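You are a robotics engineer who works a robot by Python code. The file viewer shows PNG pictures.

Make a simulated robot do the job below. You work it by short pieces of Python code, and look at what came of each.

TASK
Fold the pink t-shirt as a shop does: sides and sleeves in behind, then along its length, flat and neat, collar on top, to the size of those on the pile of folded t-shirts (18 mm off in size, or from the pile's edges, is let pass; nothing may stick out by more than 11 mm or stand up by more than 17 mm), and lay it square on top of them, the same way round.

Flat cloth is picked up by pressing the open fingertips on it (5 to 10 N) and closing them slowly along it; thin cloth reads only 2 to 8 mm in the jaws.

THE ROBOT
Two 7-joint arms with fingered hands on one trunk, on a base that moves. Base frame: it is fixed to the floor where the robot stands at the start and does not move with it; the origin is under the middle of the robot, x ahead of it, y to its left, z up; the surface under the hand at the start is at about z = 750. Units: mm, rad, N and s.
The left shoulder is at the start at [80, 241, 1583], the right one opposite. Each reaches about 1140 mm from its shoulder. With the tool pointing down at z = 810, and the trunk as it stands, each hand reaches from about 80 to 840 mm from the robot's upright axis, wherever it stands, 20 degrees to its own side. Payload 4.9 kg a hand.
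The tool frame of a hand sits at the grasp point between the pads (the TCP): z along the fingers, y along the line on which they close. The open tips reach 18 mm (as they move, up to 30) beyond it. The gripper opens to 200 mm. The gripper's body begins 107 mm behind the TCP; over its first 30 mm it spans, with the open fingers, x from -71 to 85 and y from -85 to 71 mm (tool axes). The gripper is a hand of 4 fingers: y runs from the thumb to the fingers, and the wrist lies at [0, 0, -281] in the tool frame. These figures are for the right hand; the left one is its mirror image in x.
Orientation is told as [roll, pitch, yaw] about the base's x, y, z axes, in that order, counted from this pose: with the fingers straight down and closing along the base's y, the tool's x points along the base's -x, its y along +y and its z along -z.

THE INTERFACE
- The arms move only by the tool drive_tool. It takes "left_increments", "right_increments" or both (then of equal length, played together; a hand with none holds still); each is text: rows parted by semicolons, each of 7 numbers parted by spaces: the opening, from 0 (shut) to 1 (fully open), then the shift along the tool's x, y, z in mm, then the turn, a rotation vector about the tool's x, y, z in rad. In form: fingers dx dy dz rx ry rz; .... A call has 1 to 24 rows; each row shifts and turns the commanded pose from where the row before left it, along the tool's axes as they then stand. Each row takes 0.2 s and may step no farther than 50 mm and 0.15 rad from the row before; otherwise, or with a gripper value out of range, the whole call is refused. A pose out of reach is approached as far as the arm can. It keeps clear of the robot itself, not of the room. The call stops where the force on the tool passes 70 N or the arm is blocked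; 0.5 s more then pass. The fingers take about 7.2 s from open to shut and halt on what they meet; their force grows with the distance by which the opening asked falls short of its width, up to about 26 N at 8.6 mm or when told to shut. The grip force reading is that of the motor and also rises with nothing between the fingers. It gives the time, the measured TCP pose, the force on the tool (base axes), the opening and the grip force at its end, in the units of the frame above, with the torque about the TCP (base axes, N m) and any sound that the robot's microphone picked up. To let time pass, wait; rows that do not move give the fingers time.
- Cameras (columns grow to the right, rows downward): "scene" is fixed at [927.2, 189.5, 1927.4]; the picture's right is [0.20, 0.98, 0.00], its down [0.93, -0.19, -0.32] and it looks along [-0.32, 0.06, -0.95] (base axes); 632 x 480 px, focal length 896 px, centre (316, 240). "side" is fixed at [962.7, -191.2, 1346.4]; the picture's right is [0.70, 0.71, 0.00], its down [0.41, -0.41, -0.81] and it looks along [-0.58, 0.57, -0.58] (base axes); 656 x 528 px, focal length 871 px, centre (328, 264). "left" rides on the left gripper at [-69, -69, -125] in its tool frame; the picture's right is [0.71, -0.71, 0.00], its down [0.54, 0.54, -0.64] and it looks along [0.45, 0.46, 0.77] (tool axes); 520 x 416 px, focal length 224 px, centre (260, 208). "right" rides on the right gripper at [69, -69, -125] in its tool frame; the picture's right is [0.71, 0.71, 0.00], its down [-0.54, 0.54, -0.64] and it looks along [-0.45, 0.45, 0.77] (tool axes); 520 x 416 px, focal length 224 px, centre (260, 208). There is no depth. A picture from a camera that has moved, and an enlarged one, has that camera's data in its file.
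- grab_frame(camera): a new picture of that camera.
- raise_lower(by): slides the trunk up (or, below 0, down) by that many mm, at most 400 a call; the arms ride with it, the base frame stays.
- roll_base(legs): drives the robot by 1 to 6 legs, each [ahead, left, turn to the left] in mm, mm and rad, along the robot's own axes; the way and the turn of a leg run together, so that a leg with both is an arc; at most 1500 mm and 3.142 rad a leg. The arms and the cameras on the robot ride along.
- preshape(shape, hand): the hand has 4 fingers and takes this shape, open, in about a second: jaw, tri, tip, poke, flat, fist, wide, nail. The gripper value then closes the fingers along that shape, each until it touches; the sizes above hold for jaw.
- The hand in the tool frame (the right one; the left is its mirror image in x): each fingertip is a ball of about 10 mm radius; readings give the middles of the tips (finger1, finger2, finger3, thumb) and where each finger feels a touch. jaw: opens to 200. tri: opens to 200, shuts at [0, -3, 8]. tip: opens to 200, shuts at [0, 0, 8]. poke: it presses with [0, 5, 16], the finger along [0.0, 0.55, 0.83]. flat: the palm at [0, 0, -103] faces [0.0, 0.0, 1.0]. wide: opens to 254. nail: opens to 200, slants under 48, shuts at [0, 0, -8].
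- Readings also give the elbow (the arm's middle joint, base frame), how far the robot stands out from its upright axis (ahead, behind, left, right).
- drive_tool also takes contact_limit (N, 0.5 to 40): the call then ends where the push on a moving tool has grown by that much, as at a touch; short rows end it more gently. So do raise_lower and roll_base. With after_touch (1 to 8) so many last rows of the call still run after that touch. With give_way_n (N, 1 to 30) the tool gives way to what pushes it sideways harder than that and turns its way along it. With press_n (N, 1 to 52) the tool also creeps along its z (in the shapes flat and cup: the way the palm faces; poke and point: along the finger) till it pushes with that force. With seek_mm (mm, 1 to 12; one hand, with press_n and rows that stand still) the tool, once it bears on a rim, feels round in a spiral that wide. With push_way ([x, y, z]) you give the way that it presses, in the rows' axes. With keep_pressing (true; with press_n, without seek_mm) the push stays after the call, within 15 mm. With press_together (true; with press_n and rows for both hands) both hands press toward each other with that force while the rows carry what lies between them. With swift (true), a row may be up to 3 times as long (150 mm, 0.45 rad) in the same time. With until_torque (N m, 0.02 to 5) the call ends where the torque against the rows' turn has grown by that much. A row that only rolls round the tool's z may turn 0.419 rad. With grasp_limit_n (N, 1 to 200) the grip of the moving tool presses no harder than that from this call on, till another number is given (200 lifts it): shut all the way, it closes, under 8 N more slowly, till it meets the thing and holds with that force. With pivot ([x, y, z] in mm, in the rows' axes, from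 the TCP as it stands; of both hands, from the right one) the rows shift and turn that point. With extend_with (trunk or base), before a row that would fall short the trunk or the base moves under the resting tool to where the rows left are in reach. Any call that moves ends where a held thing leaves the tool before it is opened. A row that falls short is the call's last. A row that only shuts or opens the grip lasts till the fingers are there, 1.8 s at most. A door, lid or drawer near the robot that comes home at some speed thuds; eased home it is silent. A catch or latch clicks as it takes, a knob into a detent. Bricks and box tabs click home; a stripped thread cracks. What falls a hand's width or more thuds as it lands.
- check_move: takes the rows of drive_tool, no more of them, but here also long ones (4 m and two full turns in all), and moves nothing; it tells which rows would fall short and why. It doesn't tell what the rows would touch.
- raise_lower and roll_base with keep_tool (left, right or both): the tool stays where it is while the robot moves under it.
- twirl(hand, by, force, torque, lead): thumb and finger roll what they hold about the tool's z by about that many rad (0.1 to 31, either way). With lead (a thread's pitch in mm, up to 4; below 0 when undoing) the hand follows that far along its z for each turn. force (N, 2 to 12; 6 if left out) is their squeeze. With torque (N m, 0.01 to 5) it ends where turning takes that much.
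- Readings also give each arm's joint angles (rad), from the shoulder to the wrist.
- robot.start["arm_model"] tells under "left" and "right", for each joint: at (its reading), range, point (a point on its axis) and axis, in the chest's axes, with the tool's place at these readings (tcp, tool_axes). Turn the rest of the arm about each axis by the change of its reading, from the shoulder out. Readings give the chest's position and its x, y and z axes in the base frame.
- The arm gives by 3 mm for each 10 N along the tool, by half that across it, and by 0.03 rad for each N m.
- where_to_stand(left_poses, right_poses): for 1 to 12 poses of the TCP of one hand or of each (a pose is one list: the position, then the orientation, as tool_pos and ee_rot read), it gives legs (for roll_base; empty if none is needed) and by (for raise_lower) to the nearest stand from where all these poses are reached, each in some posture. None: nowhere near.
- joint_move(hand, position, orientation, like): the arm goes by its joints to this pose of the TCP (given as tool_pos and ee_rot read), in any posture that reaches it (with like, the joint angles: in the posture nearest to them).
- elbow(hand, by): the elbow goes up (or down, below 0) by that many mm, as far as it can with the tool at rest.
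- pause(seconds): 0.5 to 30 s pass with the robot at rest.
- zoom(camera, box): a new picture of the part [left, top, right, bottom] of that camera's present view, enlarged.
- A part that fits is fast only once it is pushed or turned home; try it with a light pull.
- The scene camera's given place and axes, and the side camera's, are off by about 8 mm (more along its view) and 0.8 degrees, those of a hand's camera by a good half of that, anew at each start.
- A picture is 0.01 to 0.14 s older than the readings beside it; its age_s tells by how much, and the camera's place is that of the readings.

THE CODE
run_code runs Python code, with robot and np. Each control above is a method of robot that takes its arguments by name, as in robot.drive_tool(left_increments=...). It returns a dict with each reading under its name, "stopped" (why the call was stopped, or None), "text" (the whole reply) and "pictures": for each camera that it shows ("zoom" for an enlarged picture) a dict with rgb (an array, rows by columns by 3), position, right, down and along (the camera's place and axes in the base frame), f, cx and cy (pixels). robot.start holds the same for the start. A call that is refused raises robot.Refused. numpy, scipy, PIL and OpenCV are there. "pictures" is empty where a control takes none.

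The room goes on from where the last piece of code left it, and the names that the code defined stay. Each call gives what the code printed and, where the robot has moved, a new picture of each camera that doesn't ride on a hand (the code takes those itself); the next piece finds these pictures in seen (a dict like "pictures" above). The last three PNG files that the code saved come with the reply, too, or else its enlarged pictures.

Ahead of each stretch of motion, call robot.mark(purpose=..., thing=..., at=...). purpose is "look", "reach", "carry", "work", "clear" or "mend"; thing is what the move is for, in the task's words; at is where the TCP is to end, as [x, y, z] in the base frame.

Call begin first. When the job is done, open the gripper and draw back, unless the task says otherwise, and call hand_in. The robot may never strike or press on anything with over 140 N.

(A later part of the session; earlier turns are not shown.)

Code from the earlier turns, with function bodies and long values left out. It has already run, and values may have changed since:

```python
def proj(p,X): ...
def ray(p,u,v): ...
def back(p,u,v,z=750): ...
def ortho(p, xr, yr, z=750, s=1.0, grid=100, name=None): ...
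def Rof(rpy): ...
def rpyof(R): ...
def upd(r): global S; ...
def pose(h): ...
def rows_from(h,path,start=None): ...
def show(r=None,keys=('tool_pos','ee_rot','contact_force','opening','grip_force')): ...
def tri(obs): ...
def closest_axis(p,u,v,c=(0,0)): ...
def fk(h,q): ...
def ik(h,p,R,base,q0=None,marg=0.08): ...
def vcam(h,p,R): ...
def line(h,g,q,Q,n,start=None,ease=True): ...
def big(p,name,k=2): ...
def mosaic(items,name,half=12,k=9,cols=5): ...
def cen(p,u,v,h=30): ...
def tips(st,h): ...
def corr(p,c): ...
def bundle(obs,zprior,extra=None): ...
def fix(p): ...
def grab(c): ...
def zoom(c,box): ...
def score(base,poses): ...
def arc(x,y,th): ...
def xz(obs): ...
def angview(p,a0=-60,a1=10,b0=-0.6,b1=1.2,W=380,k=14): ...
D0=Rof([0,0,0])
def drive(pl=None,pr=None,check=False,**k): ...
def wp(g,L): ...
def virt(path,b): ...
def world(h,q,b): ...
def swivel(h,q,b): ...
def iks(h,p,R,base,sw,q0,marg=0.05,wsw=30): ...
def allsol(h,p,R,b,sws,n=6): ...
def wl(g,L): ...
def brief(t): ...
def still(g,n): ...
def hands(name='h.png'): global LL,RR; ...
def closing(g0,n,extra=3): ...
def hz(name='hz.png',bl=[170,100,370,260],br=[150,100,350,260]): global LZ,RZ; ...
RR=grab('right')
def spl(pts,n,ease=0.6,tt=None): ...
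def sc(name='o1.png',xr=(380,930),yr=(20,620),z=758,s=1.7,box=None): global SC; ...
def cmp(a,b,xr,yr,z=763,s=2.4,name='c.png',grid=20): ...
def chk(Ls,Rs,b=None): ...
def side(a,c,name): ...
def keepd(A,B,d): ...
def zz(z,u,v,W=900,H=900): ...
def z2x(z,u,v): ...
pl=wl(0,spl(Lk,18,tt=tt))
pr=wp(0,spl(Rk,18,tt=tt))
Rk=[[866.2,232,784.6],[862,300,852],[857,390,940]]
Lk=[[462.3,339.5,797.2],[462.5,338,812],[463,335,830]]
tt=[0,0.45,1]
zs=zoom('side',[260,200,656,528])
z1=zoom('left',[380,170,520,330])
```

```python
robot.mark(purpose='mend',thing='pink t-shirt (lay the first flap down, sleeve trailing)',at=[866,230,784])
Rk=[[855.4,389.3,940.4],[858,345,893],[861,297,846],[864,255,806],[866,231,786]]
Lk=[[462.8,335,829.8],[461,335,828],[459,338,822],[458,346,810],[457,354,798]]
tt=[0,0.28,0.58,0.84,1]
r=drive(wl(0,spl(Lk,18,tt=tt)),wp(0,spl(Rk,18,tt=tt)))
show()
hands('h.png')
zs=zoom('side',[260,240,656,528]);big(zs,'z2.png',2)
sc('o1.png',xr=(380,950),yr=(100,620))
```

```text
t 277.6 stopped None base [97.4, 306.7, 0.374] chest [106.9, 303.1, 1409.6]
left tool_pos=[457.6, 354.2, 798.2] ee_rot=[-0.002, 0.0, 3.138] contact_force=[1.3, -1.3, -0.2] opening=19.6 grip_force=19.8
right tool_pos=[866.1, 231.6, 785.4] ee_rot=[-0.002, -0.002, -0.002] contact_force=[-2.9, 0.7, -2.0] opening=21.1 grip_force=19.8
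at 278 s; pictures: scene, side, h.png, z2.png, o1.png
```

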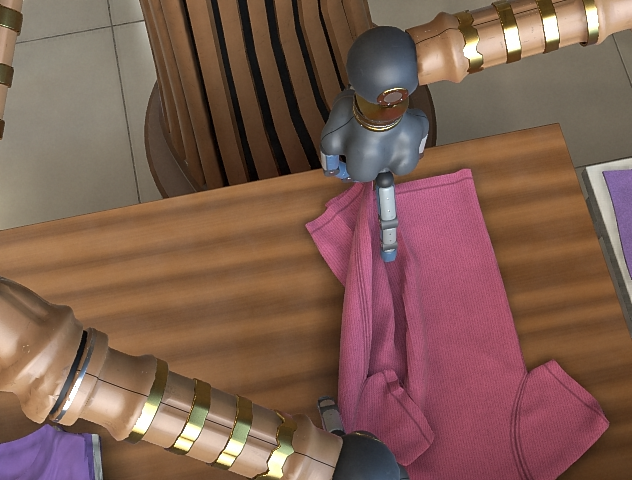

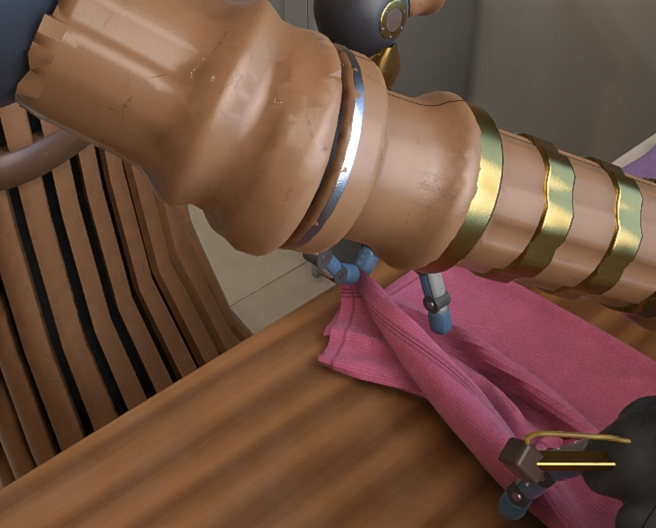

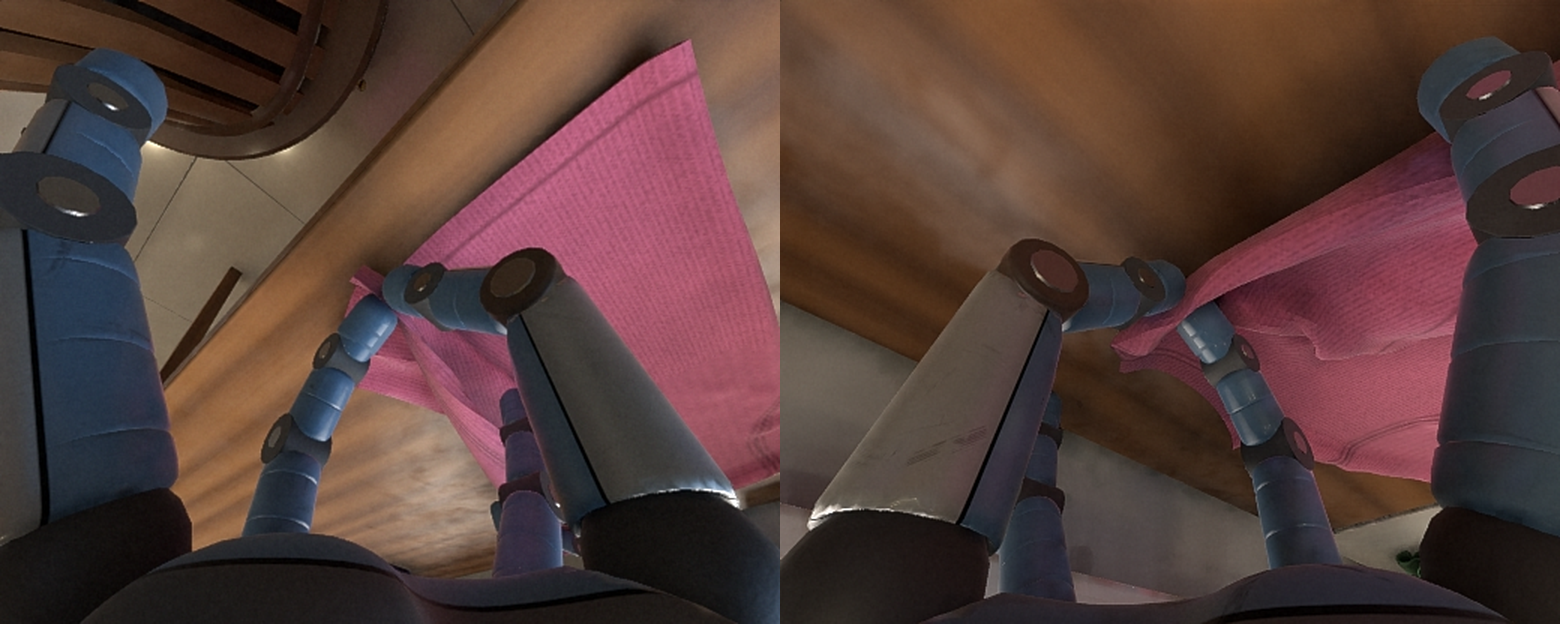

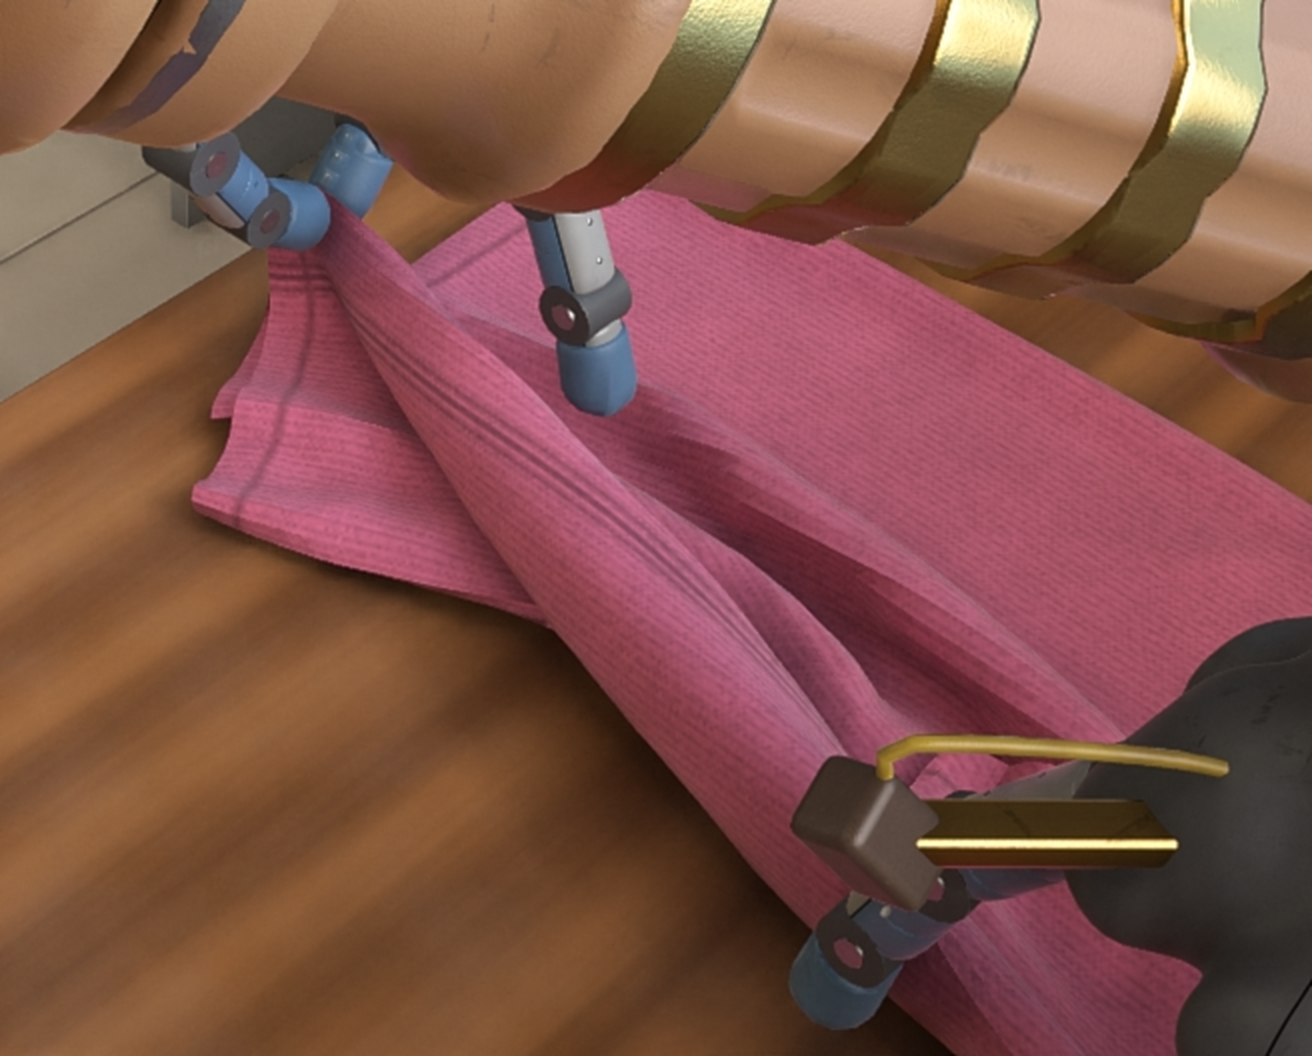

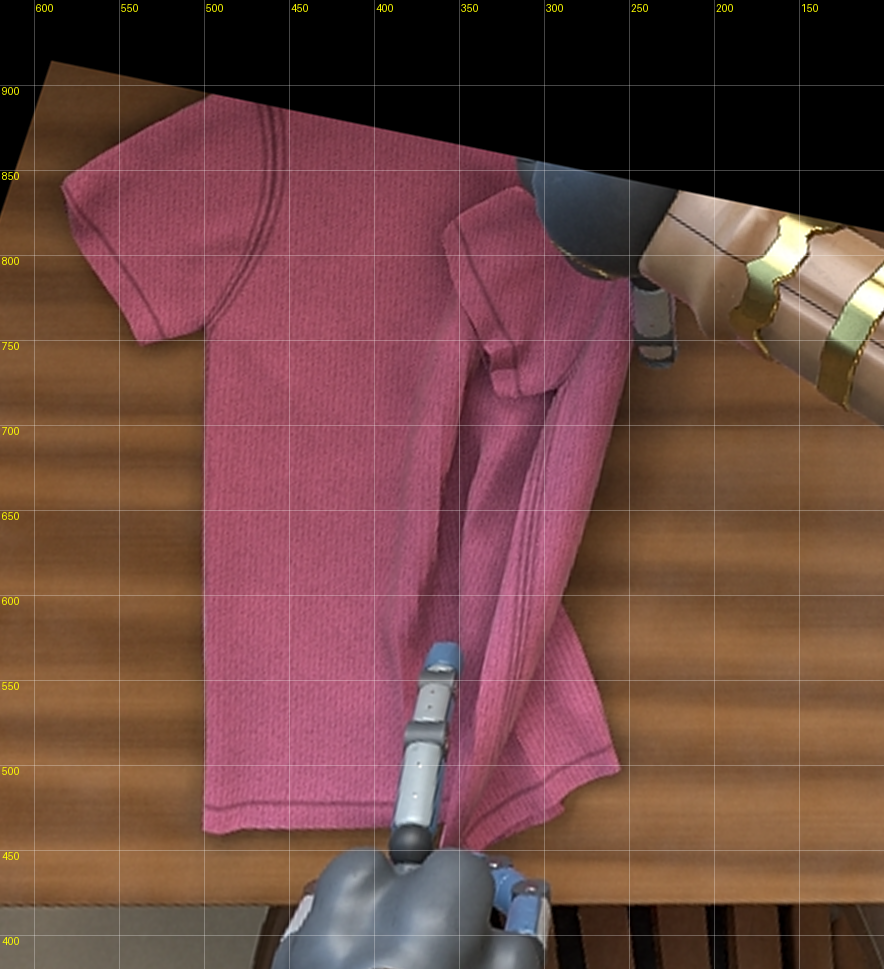

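```python
robot.mark(purpose='mend',thing='pink t-shirt (take the sleeve tip again)',at=[815,345,822])
pr=[(g,np.array(p,float),D0) for g,p in zip([0.14,0.17,0.2,0.22,0.22,0.22],[[866,230,785.4],[866,228,785.4],[865.5,226,786],[865,225,788],[862,225,794],[850,229,803]])]
pr+=wp(0.22,spl([[850,229,803],[832,270,822],[816,345,824]],8,ease=0.4))
r=drive(pr=pr)
show()
hands('h.png')
o=ortho(fix(RR),(680,940),(200,460),z=768,s=3.5,grid=25,name='o2.png')
zs=zoom('side',[470,380,656,528]);big(zs,'z2.png',2)
```

```text
t 281.0 stopped None base [97.4, 306.7, 0.374] chest [107.0, 304.2, 1409.7]
left tool_pos=[457.4, 354.3, 798.2] ee_rot=[-0.002, 0.0, 3.138] contact_force=[0.1, -0.3, 0.6] opening=19.6 grip_force=20.4
right tool_pos=[816.3, 344.8, 824.4] ee_rot=[0.004, -0.002, -0.004] contact_force=[0.0, 0.0, -1.1] opening=44.6 grip_force=0.0
at 281 s; pictures: scene, side, h.png, o2.png, z2.png
```

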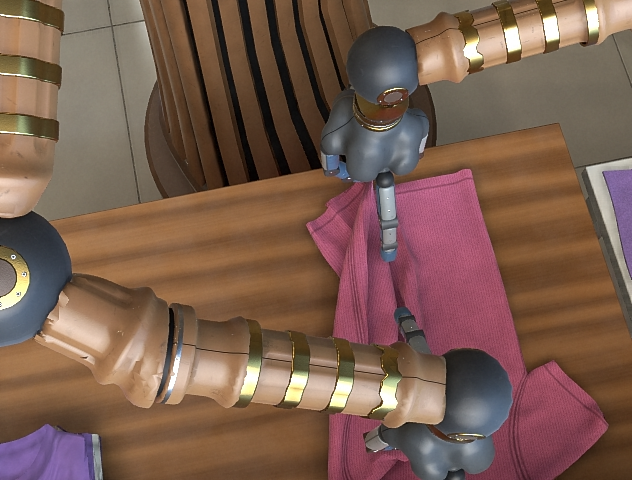

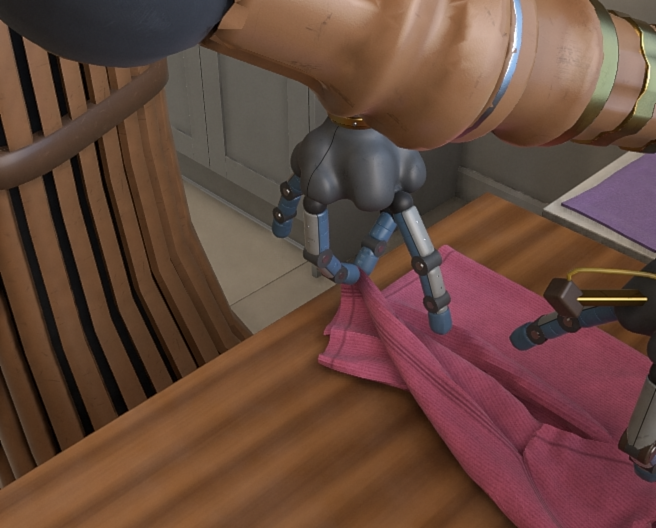

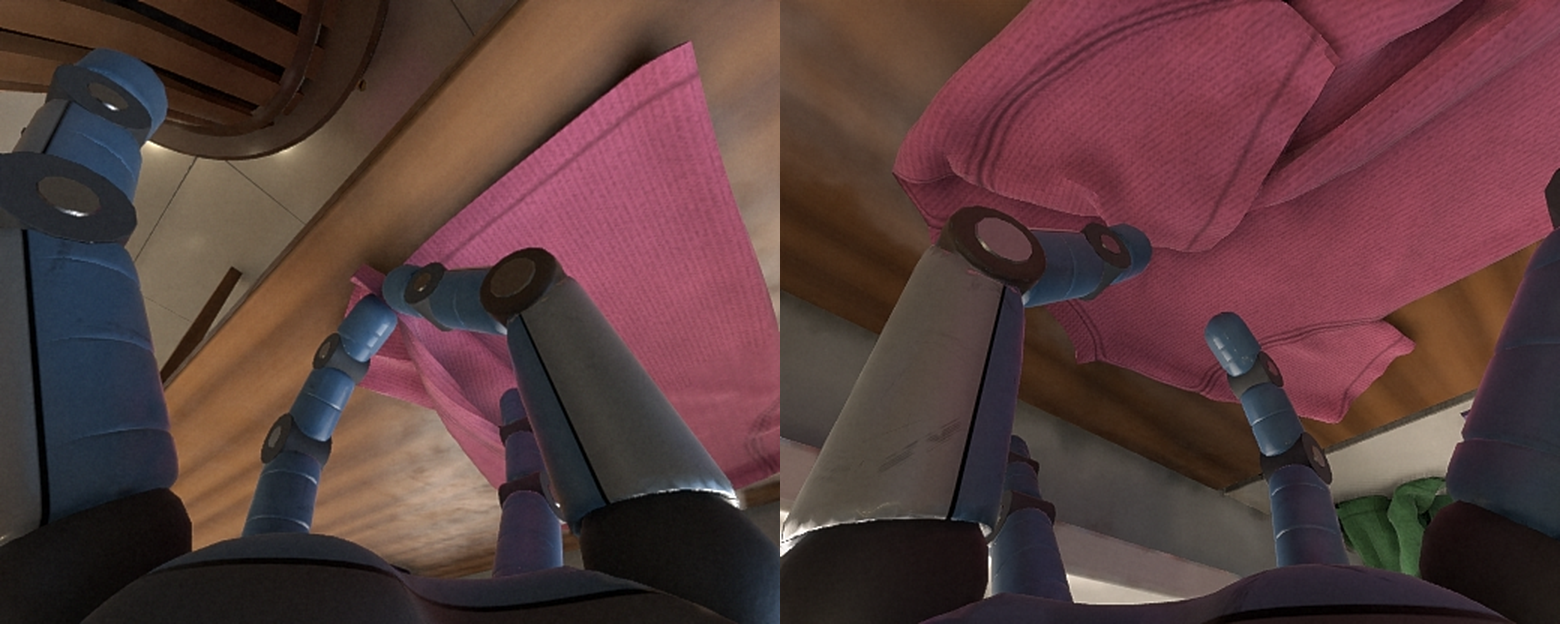

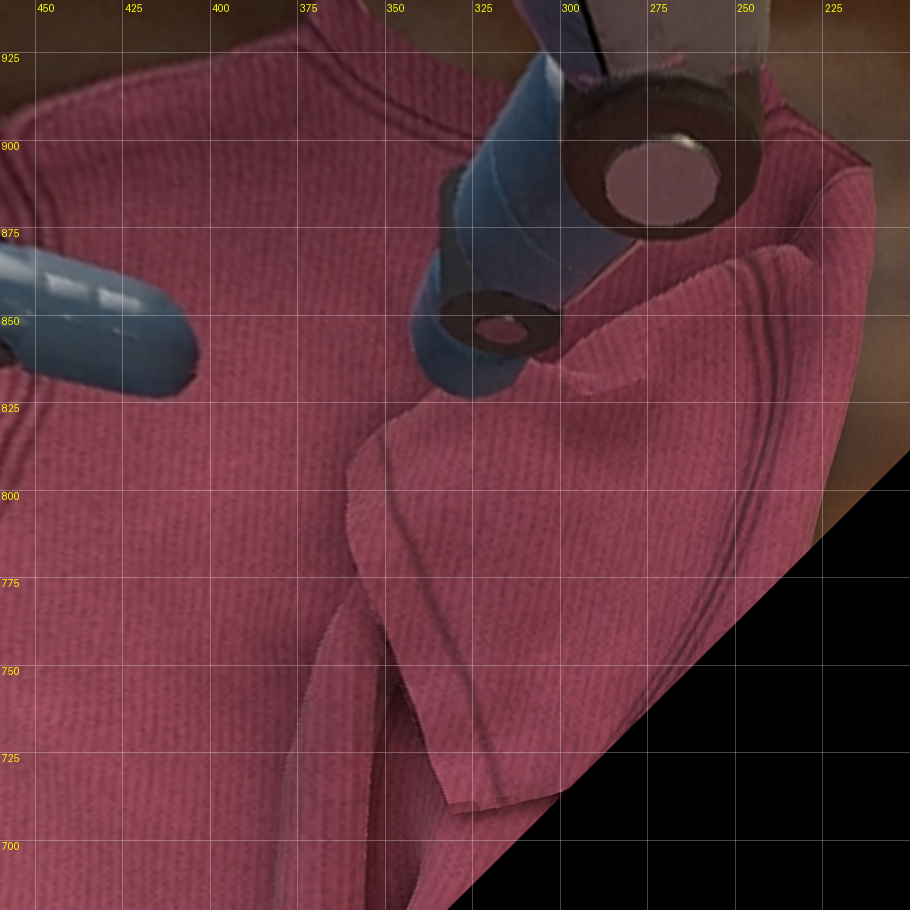

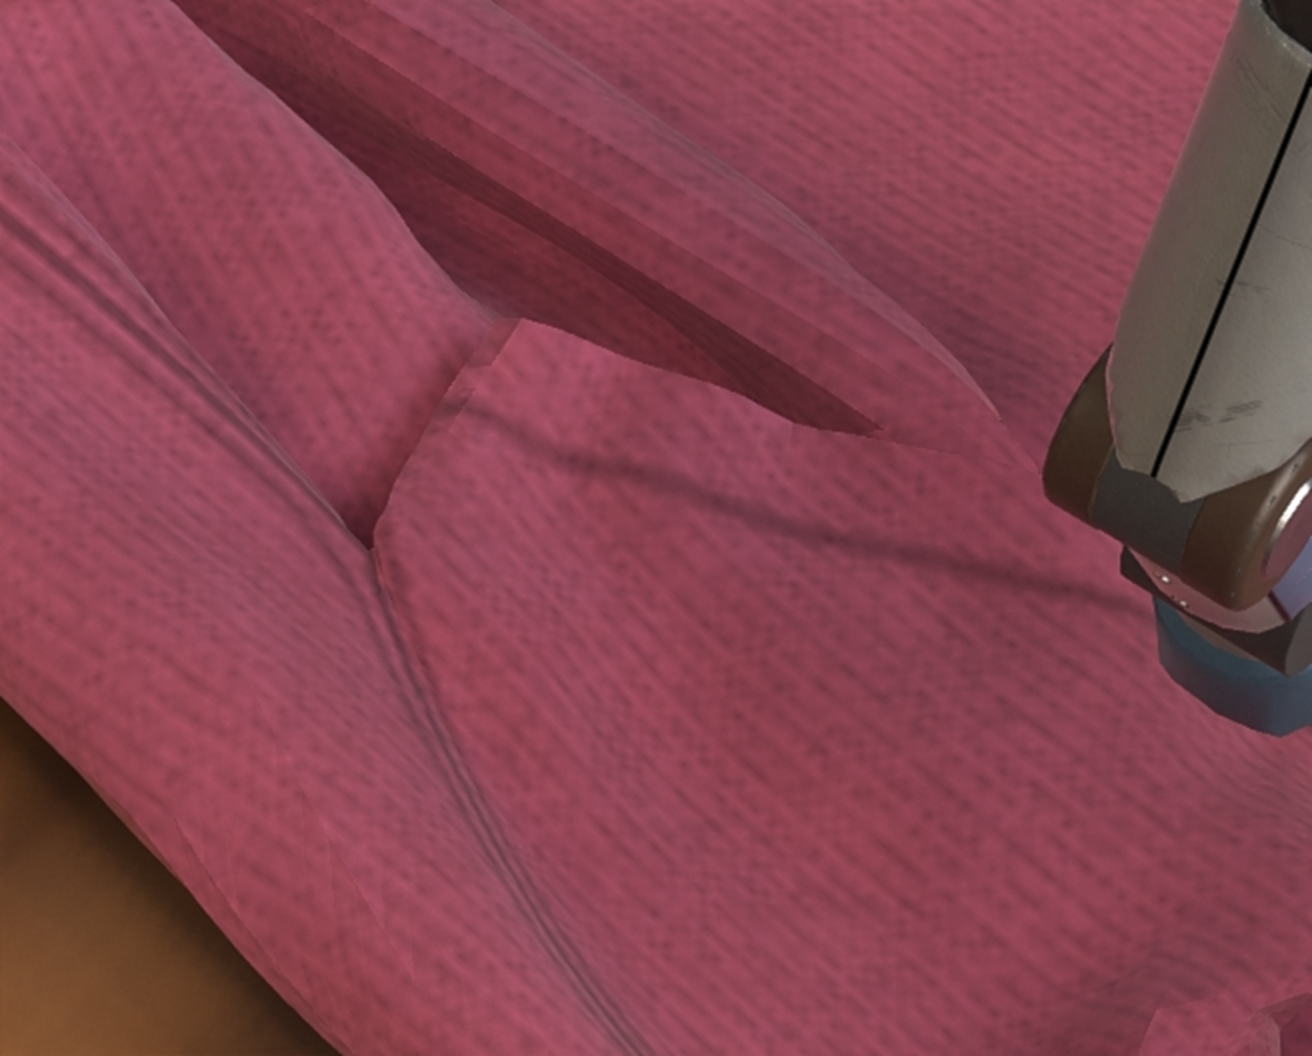

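```python
o=ortho(fix(zs),(680,860),(260,420),z=768,s=5,grid=25,name='o1.png')
zr=zoom('right',[180,10,400,190])
o=ortho(fix(zr),(680,860),(260,420),z=768,s=5,grid=25,name='o2.png')
big(zr,'z1.png',2)
```

```text
at 281 s; pictures: o1.png, o2.png, z1.png
```

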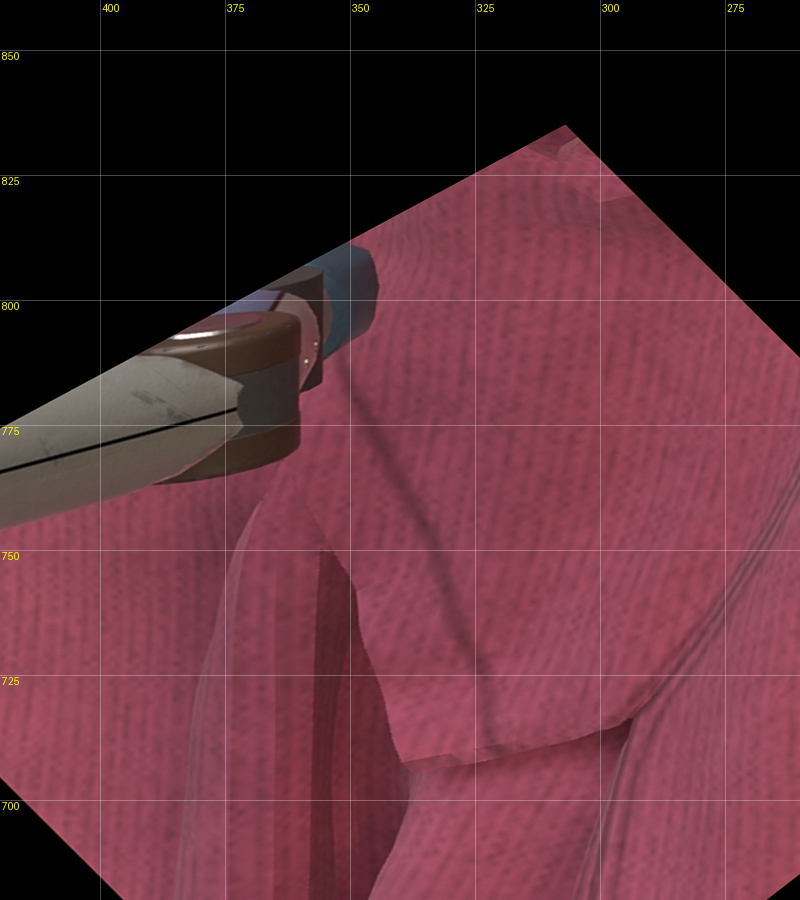

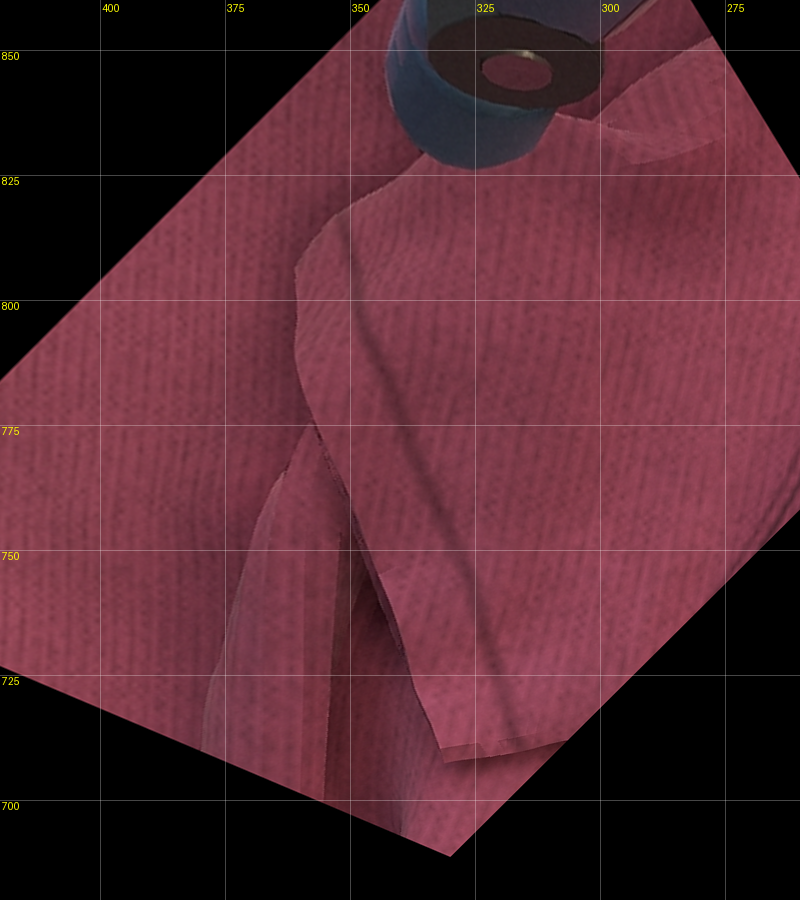

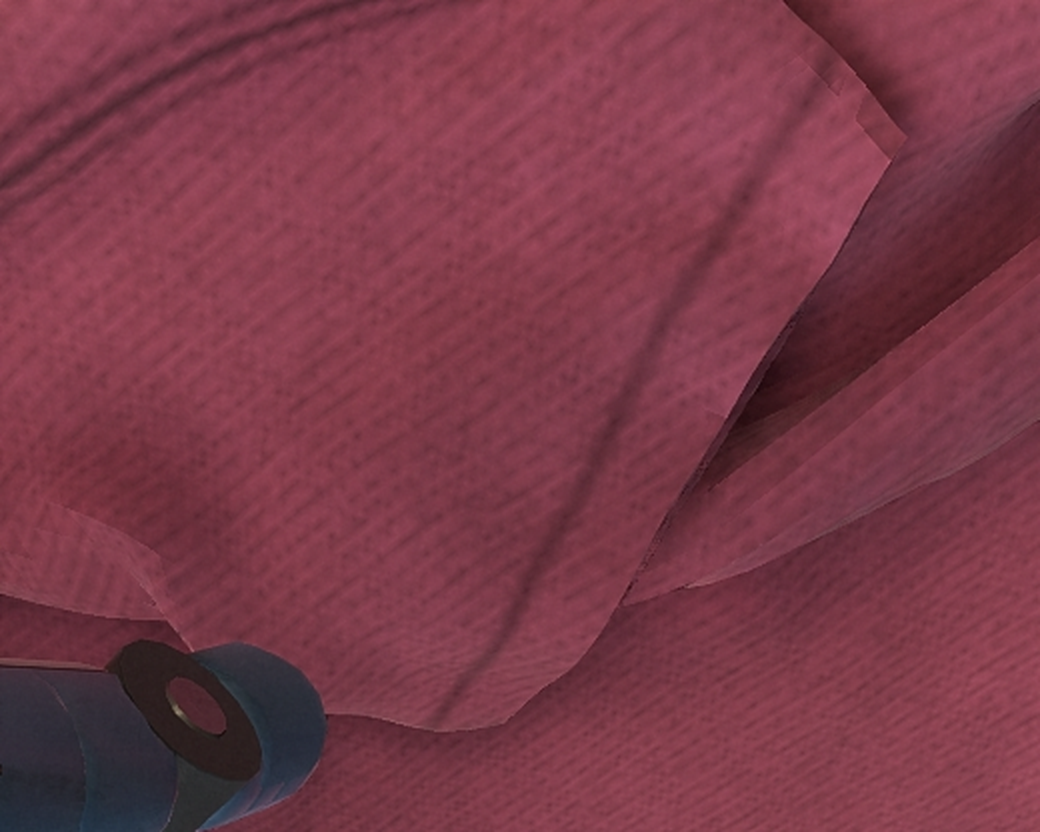

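```python
r=drive(pr=wp(0.26,spl([[816.3,344.8,824.4],[809,339,800],[808,338,777.5]],7)))
n=12
pr=[(max(0,0.26*(1-(i+1)/n)),np.array([808,338,777.5-4*min(1,((i+1)/n)**2)]),D0) for i in range(n+3)]
r=upd(robot.drive_tool(right_increments=rows_from('right',pr),grasp_limit_n=20))
show()
z=zoom('right',[170,90,390,266]);big(z,'z1.png',2)
zs=zoom('side',[470,380,656,528]);big(zs,'z2.png',2)
```

```text
t 287.4 stopped None base [97.4, 306.7, 0.374] chest [106.8, 303.7, 1408.8]
left tool_pos=[457.3, 354.1, 798.2] ee_rot=[-0.002, 0.0, 3.138] contact_force=[0.2, -0.3, 0.6] opening=19.6 grip_force=20.1
right tool_pos=[808.3, 337.7, 774.3] ee_rot=[0.003, -0.005, -0.003] contact_force=[-1.6, -1.0, -1.1] opening=15.6 grip_force=20.1
at 287 s; pictures: scene, side, z1.png, z2.png
```

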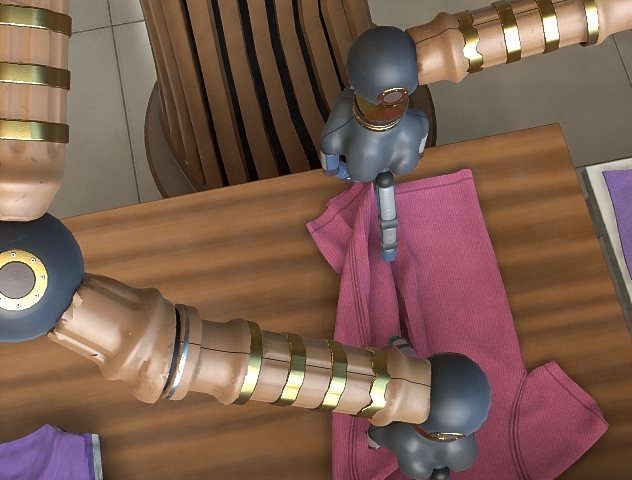

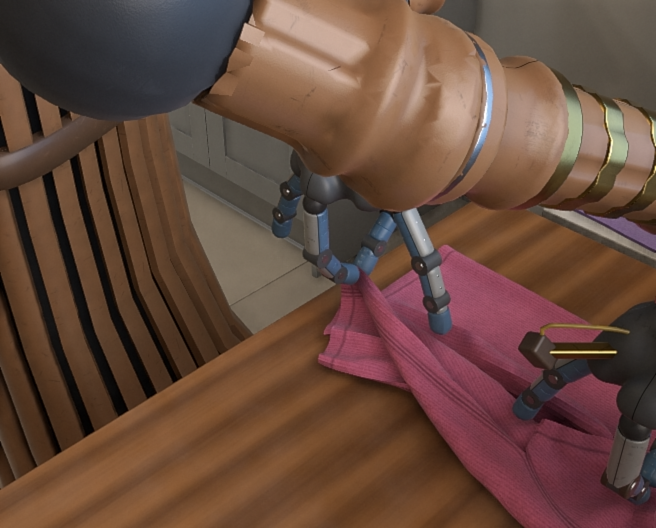

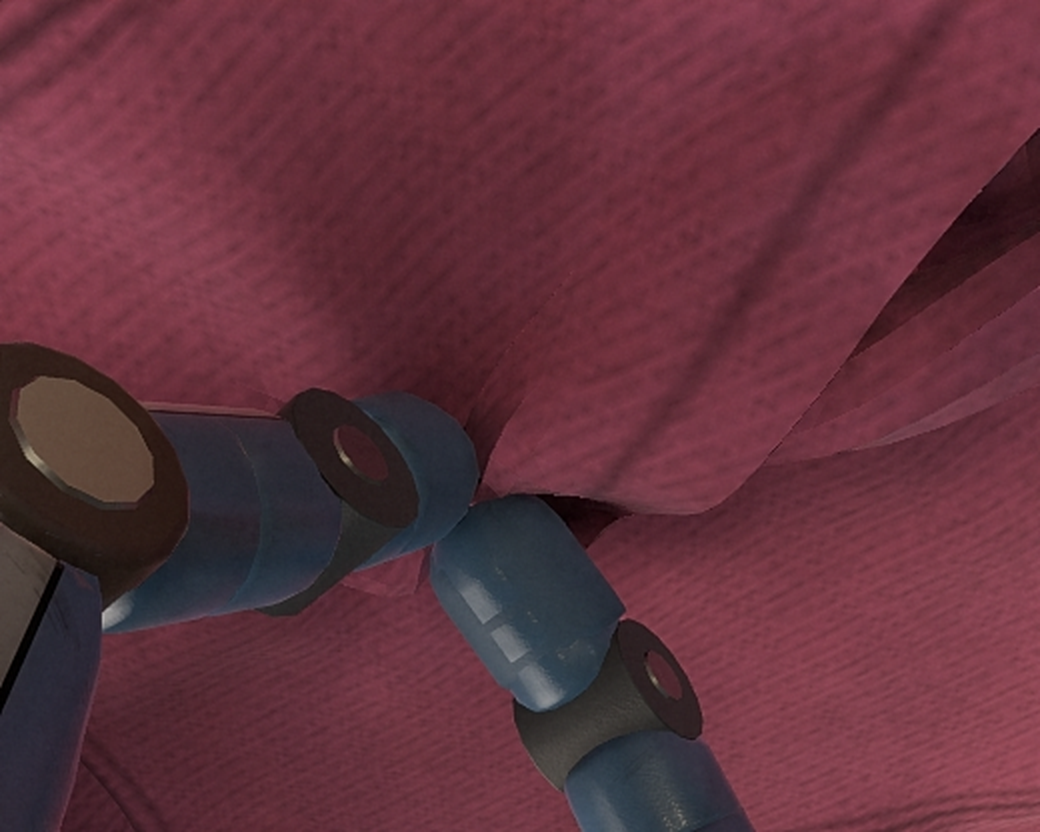

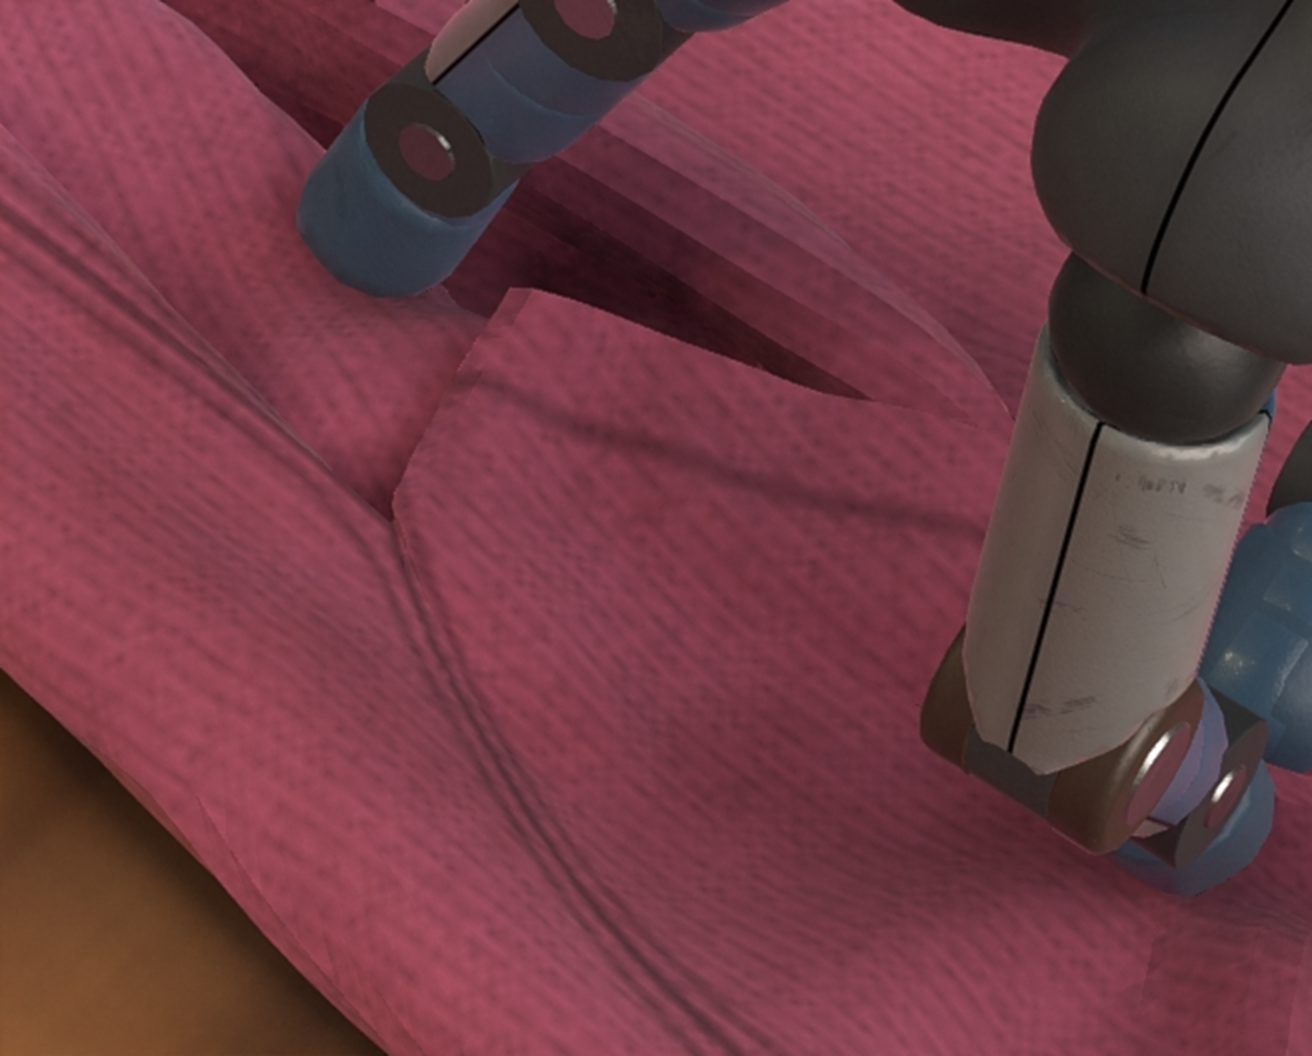

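```python
robot.mark(purpose='mend',thing='pink t-shirt (lift the first side to lay it out flat again)',at=[812,330,1000])
Rk=[[808.3,337.7,774.3],[808,333,805],[809,310,880],[812,330,1000]]
Lk=[[457.3,354,798.2],[458,348,812],[459,328,870],[458,335,965]]
tt=[0,0.16,0.5,1]
pl=wl(0,spl(Lk,18,tt=tt));pr=wp(0,spl(Rk,18,tt=tt))
print(brief(drive(pl,pr,check=True)))
r=drive(pl,pr)
show()
hands('h.png')
zs=zoom('side',[250,100,656,528]);big(zs,'z2.png',2)
```

```text
['every row is in reach']
t 291.5 stopped None base [97.4, 306.7, 0.374] chest [107.1, 303.4, 1409.5]
left tool_pos=[458.4, 334.8, 964.6] ee_rot=[-0.002, 0.0, -3.136] contact_force=[0.6, 0.2, -1.5] opening=19.6 grip_force=20.4
right tool_pos=[812.0, 330.2, 999.0] ee_rot=[0.005, 0.005, -0.004] contact_force=[-0.9, -0.4, -2.1] opening=15.6 grip_force=20.1
at 292 s; pictures: scene, side, h.png, z2.png
```

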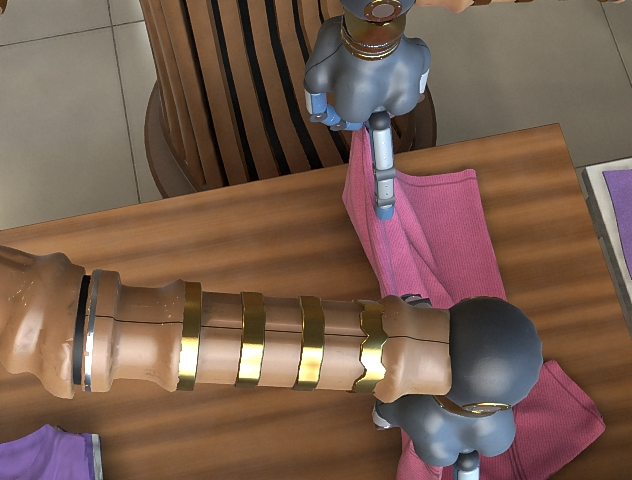

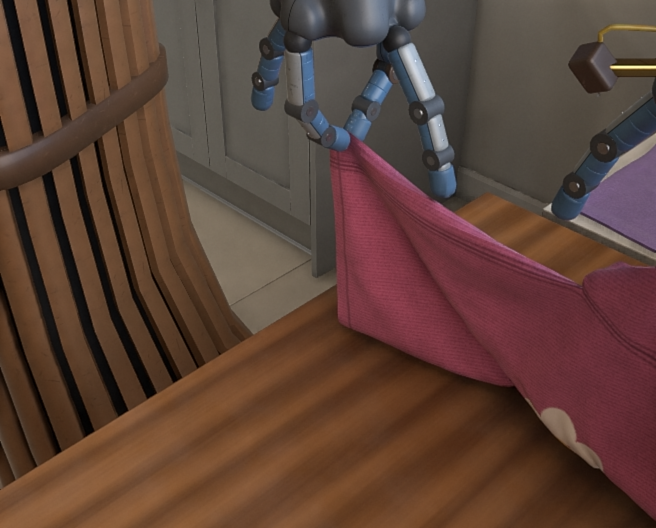

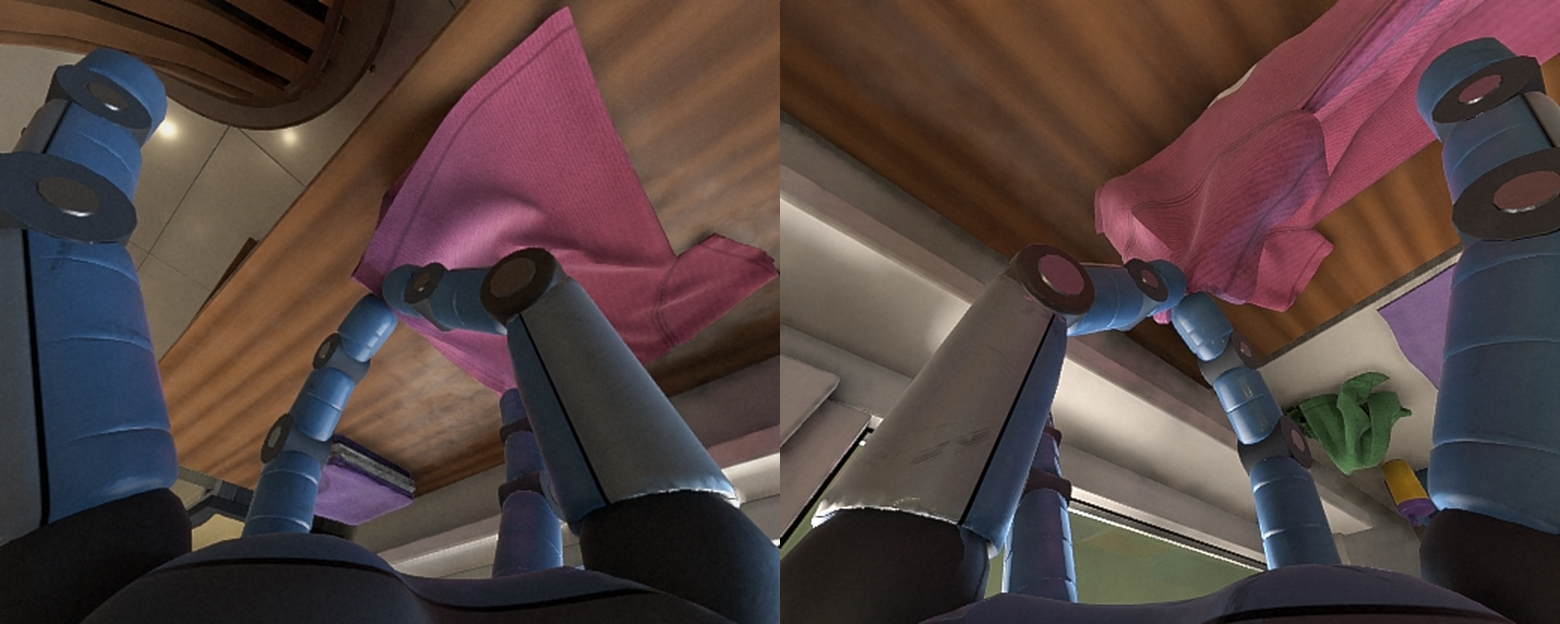

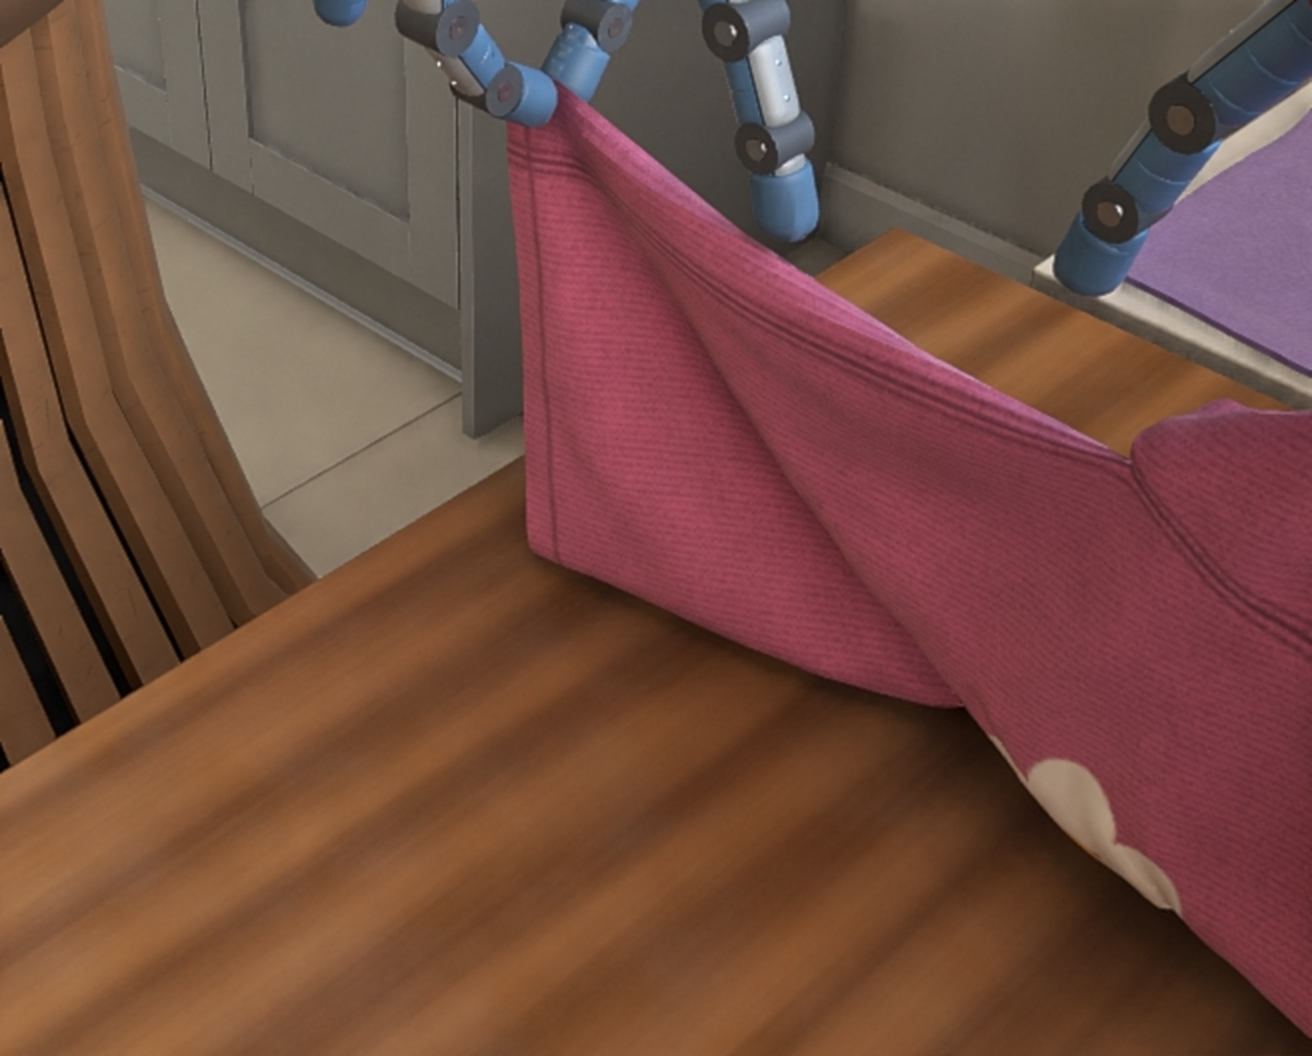

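```python
robot.mark(purpose='mend',thing='pink t-shirt (lay the first side out flat)',at=[822,75,785])
Rk=[[812,330,999],[828,305,985],[826,240,925],[824,175,865]]
Lk=[[458.4,334.8,964.6],[457,312,945],[456,262,897],[455,222,856]]
tt=[0,0.2,0.6,1]
pl=wl(0,spl(Lk,16,tt=tt));pr=wp(0,spl(Rk,16,tt=tt))
print(brief(drive(pl,pr,check=True)))
r=drive(pl,pr)
show()
hands('h.png')
zs=zoom('side',[200,200,600,528]);big(zs,'z2.png',2)
sc('o1.png',xr=(380,950),yr=(50,620))
```

```text
['every row is in reach']
t 295.6 stopped None base [97.4, 306.7, 0.374] chest [106.9, 301.7, 1409.0]
left tool_pos=[454.0, 222.3, 856.3] ee_rot=[0.003, 0.0, 3.138] contact_force=[-0.8, 0.4, -1.4] opening=19.6 grip_force=19.7
right tool_pos=[825.5, 174.6, 865.8] ee_rot=[-0.004, 0.0, 0.005] contact_force=[-0.8, -0.3, -1.6] opening=15.6 grip_force=19.6
at 296 s; pictures: scene, side, h.png, z2.png, o1.png
```

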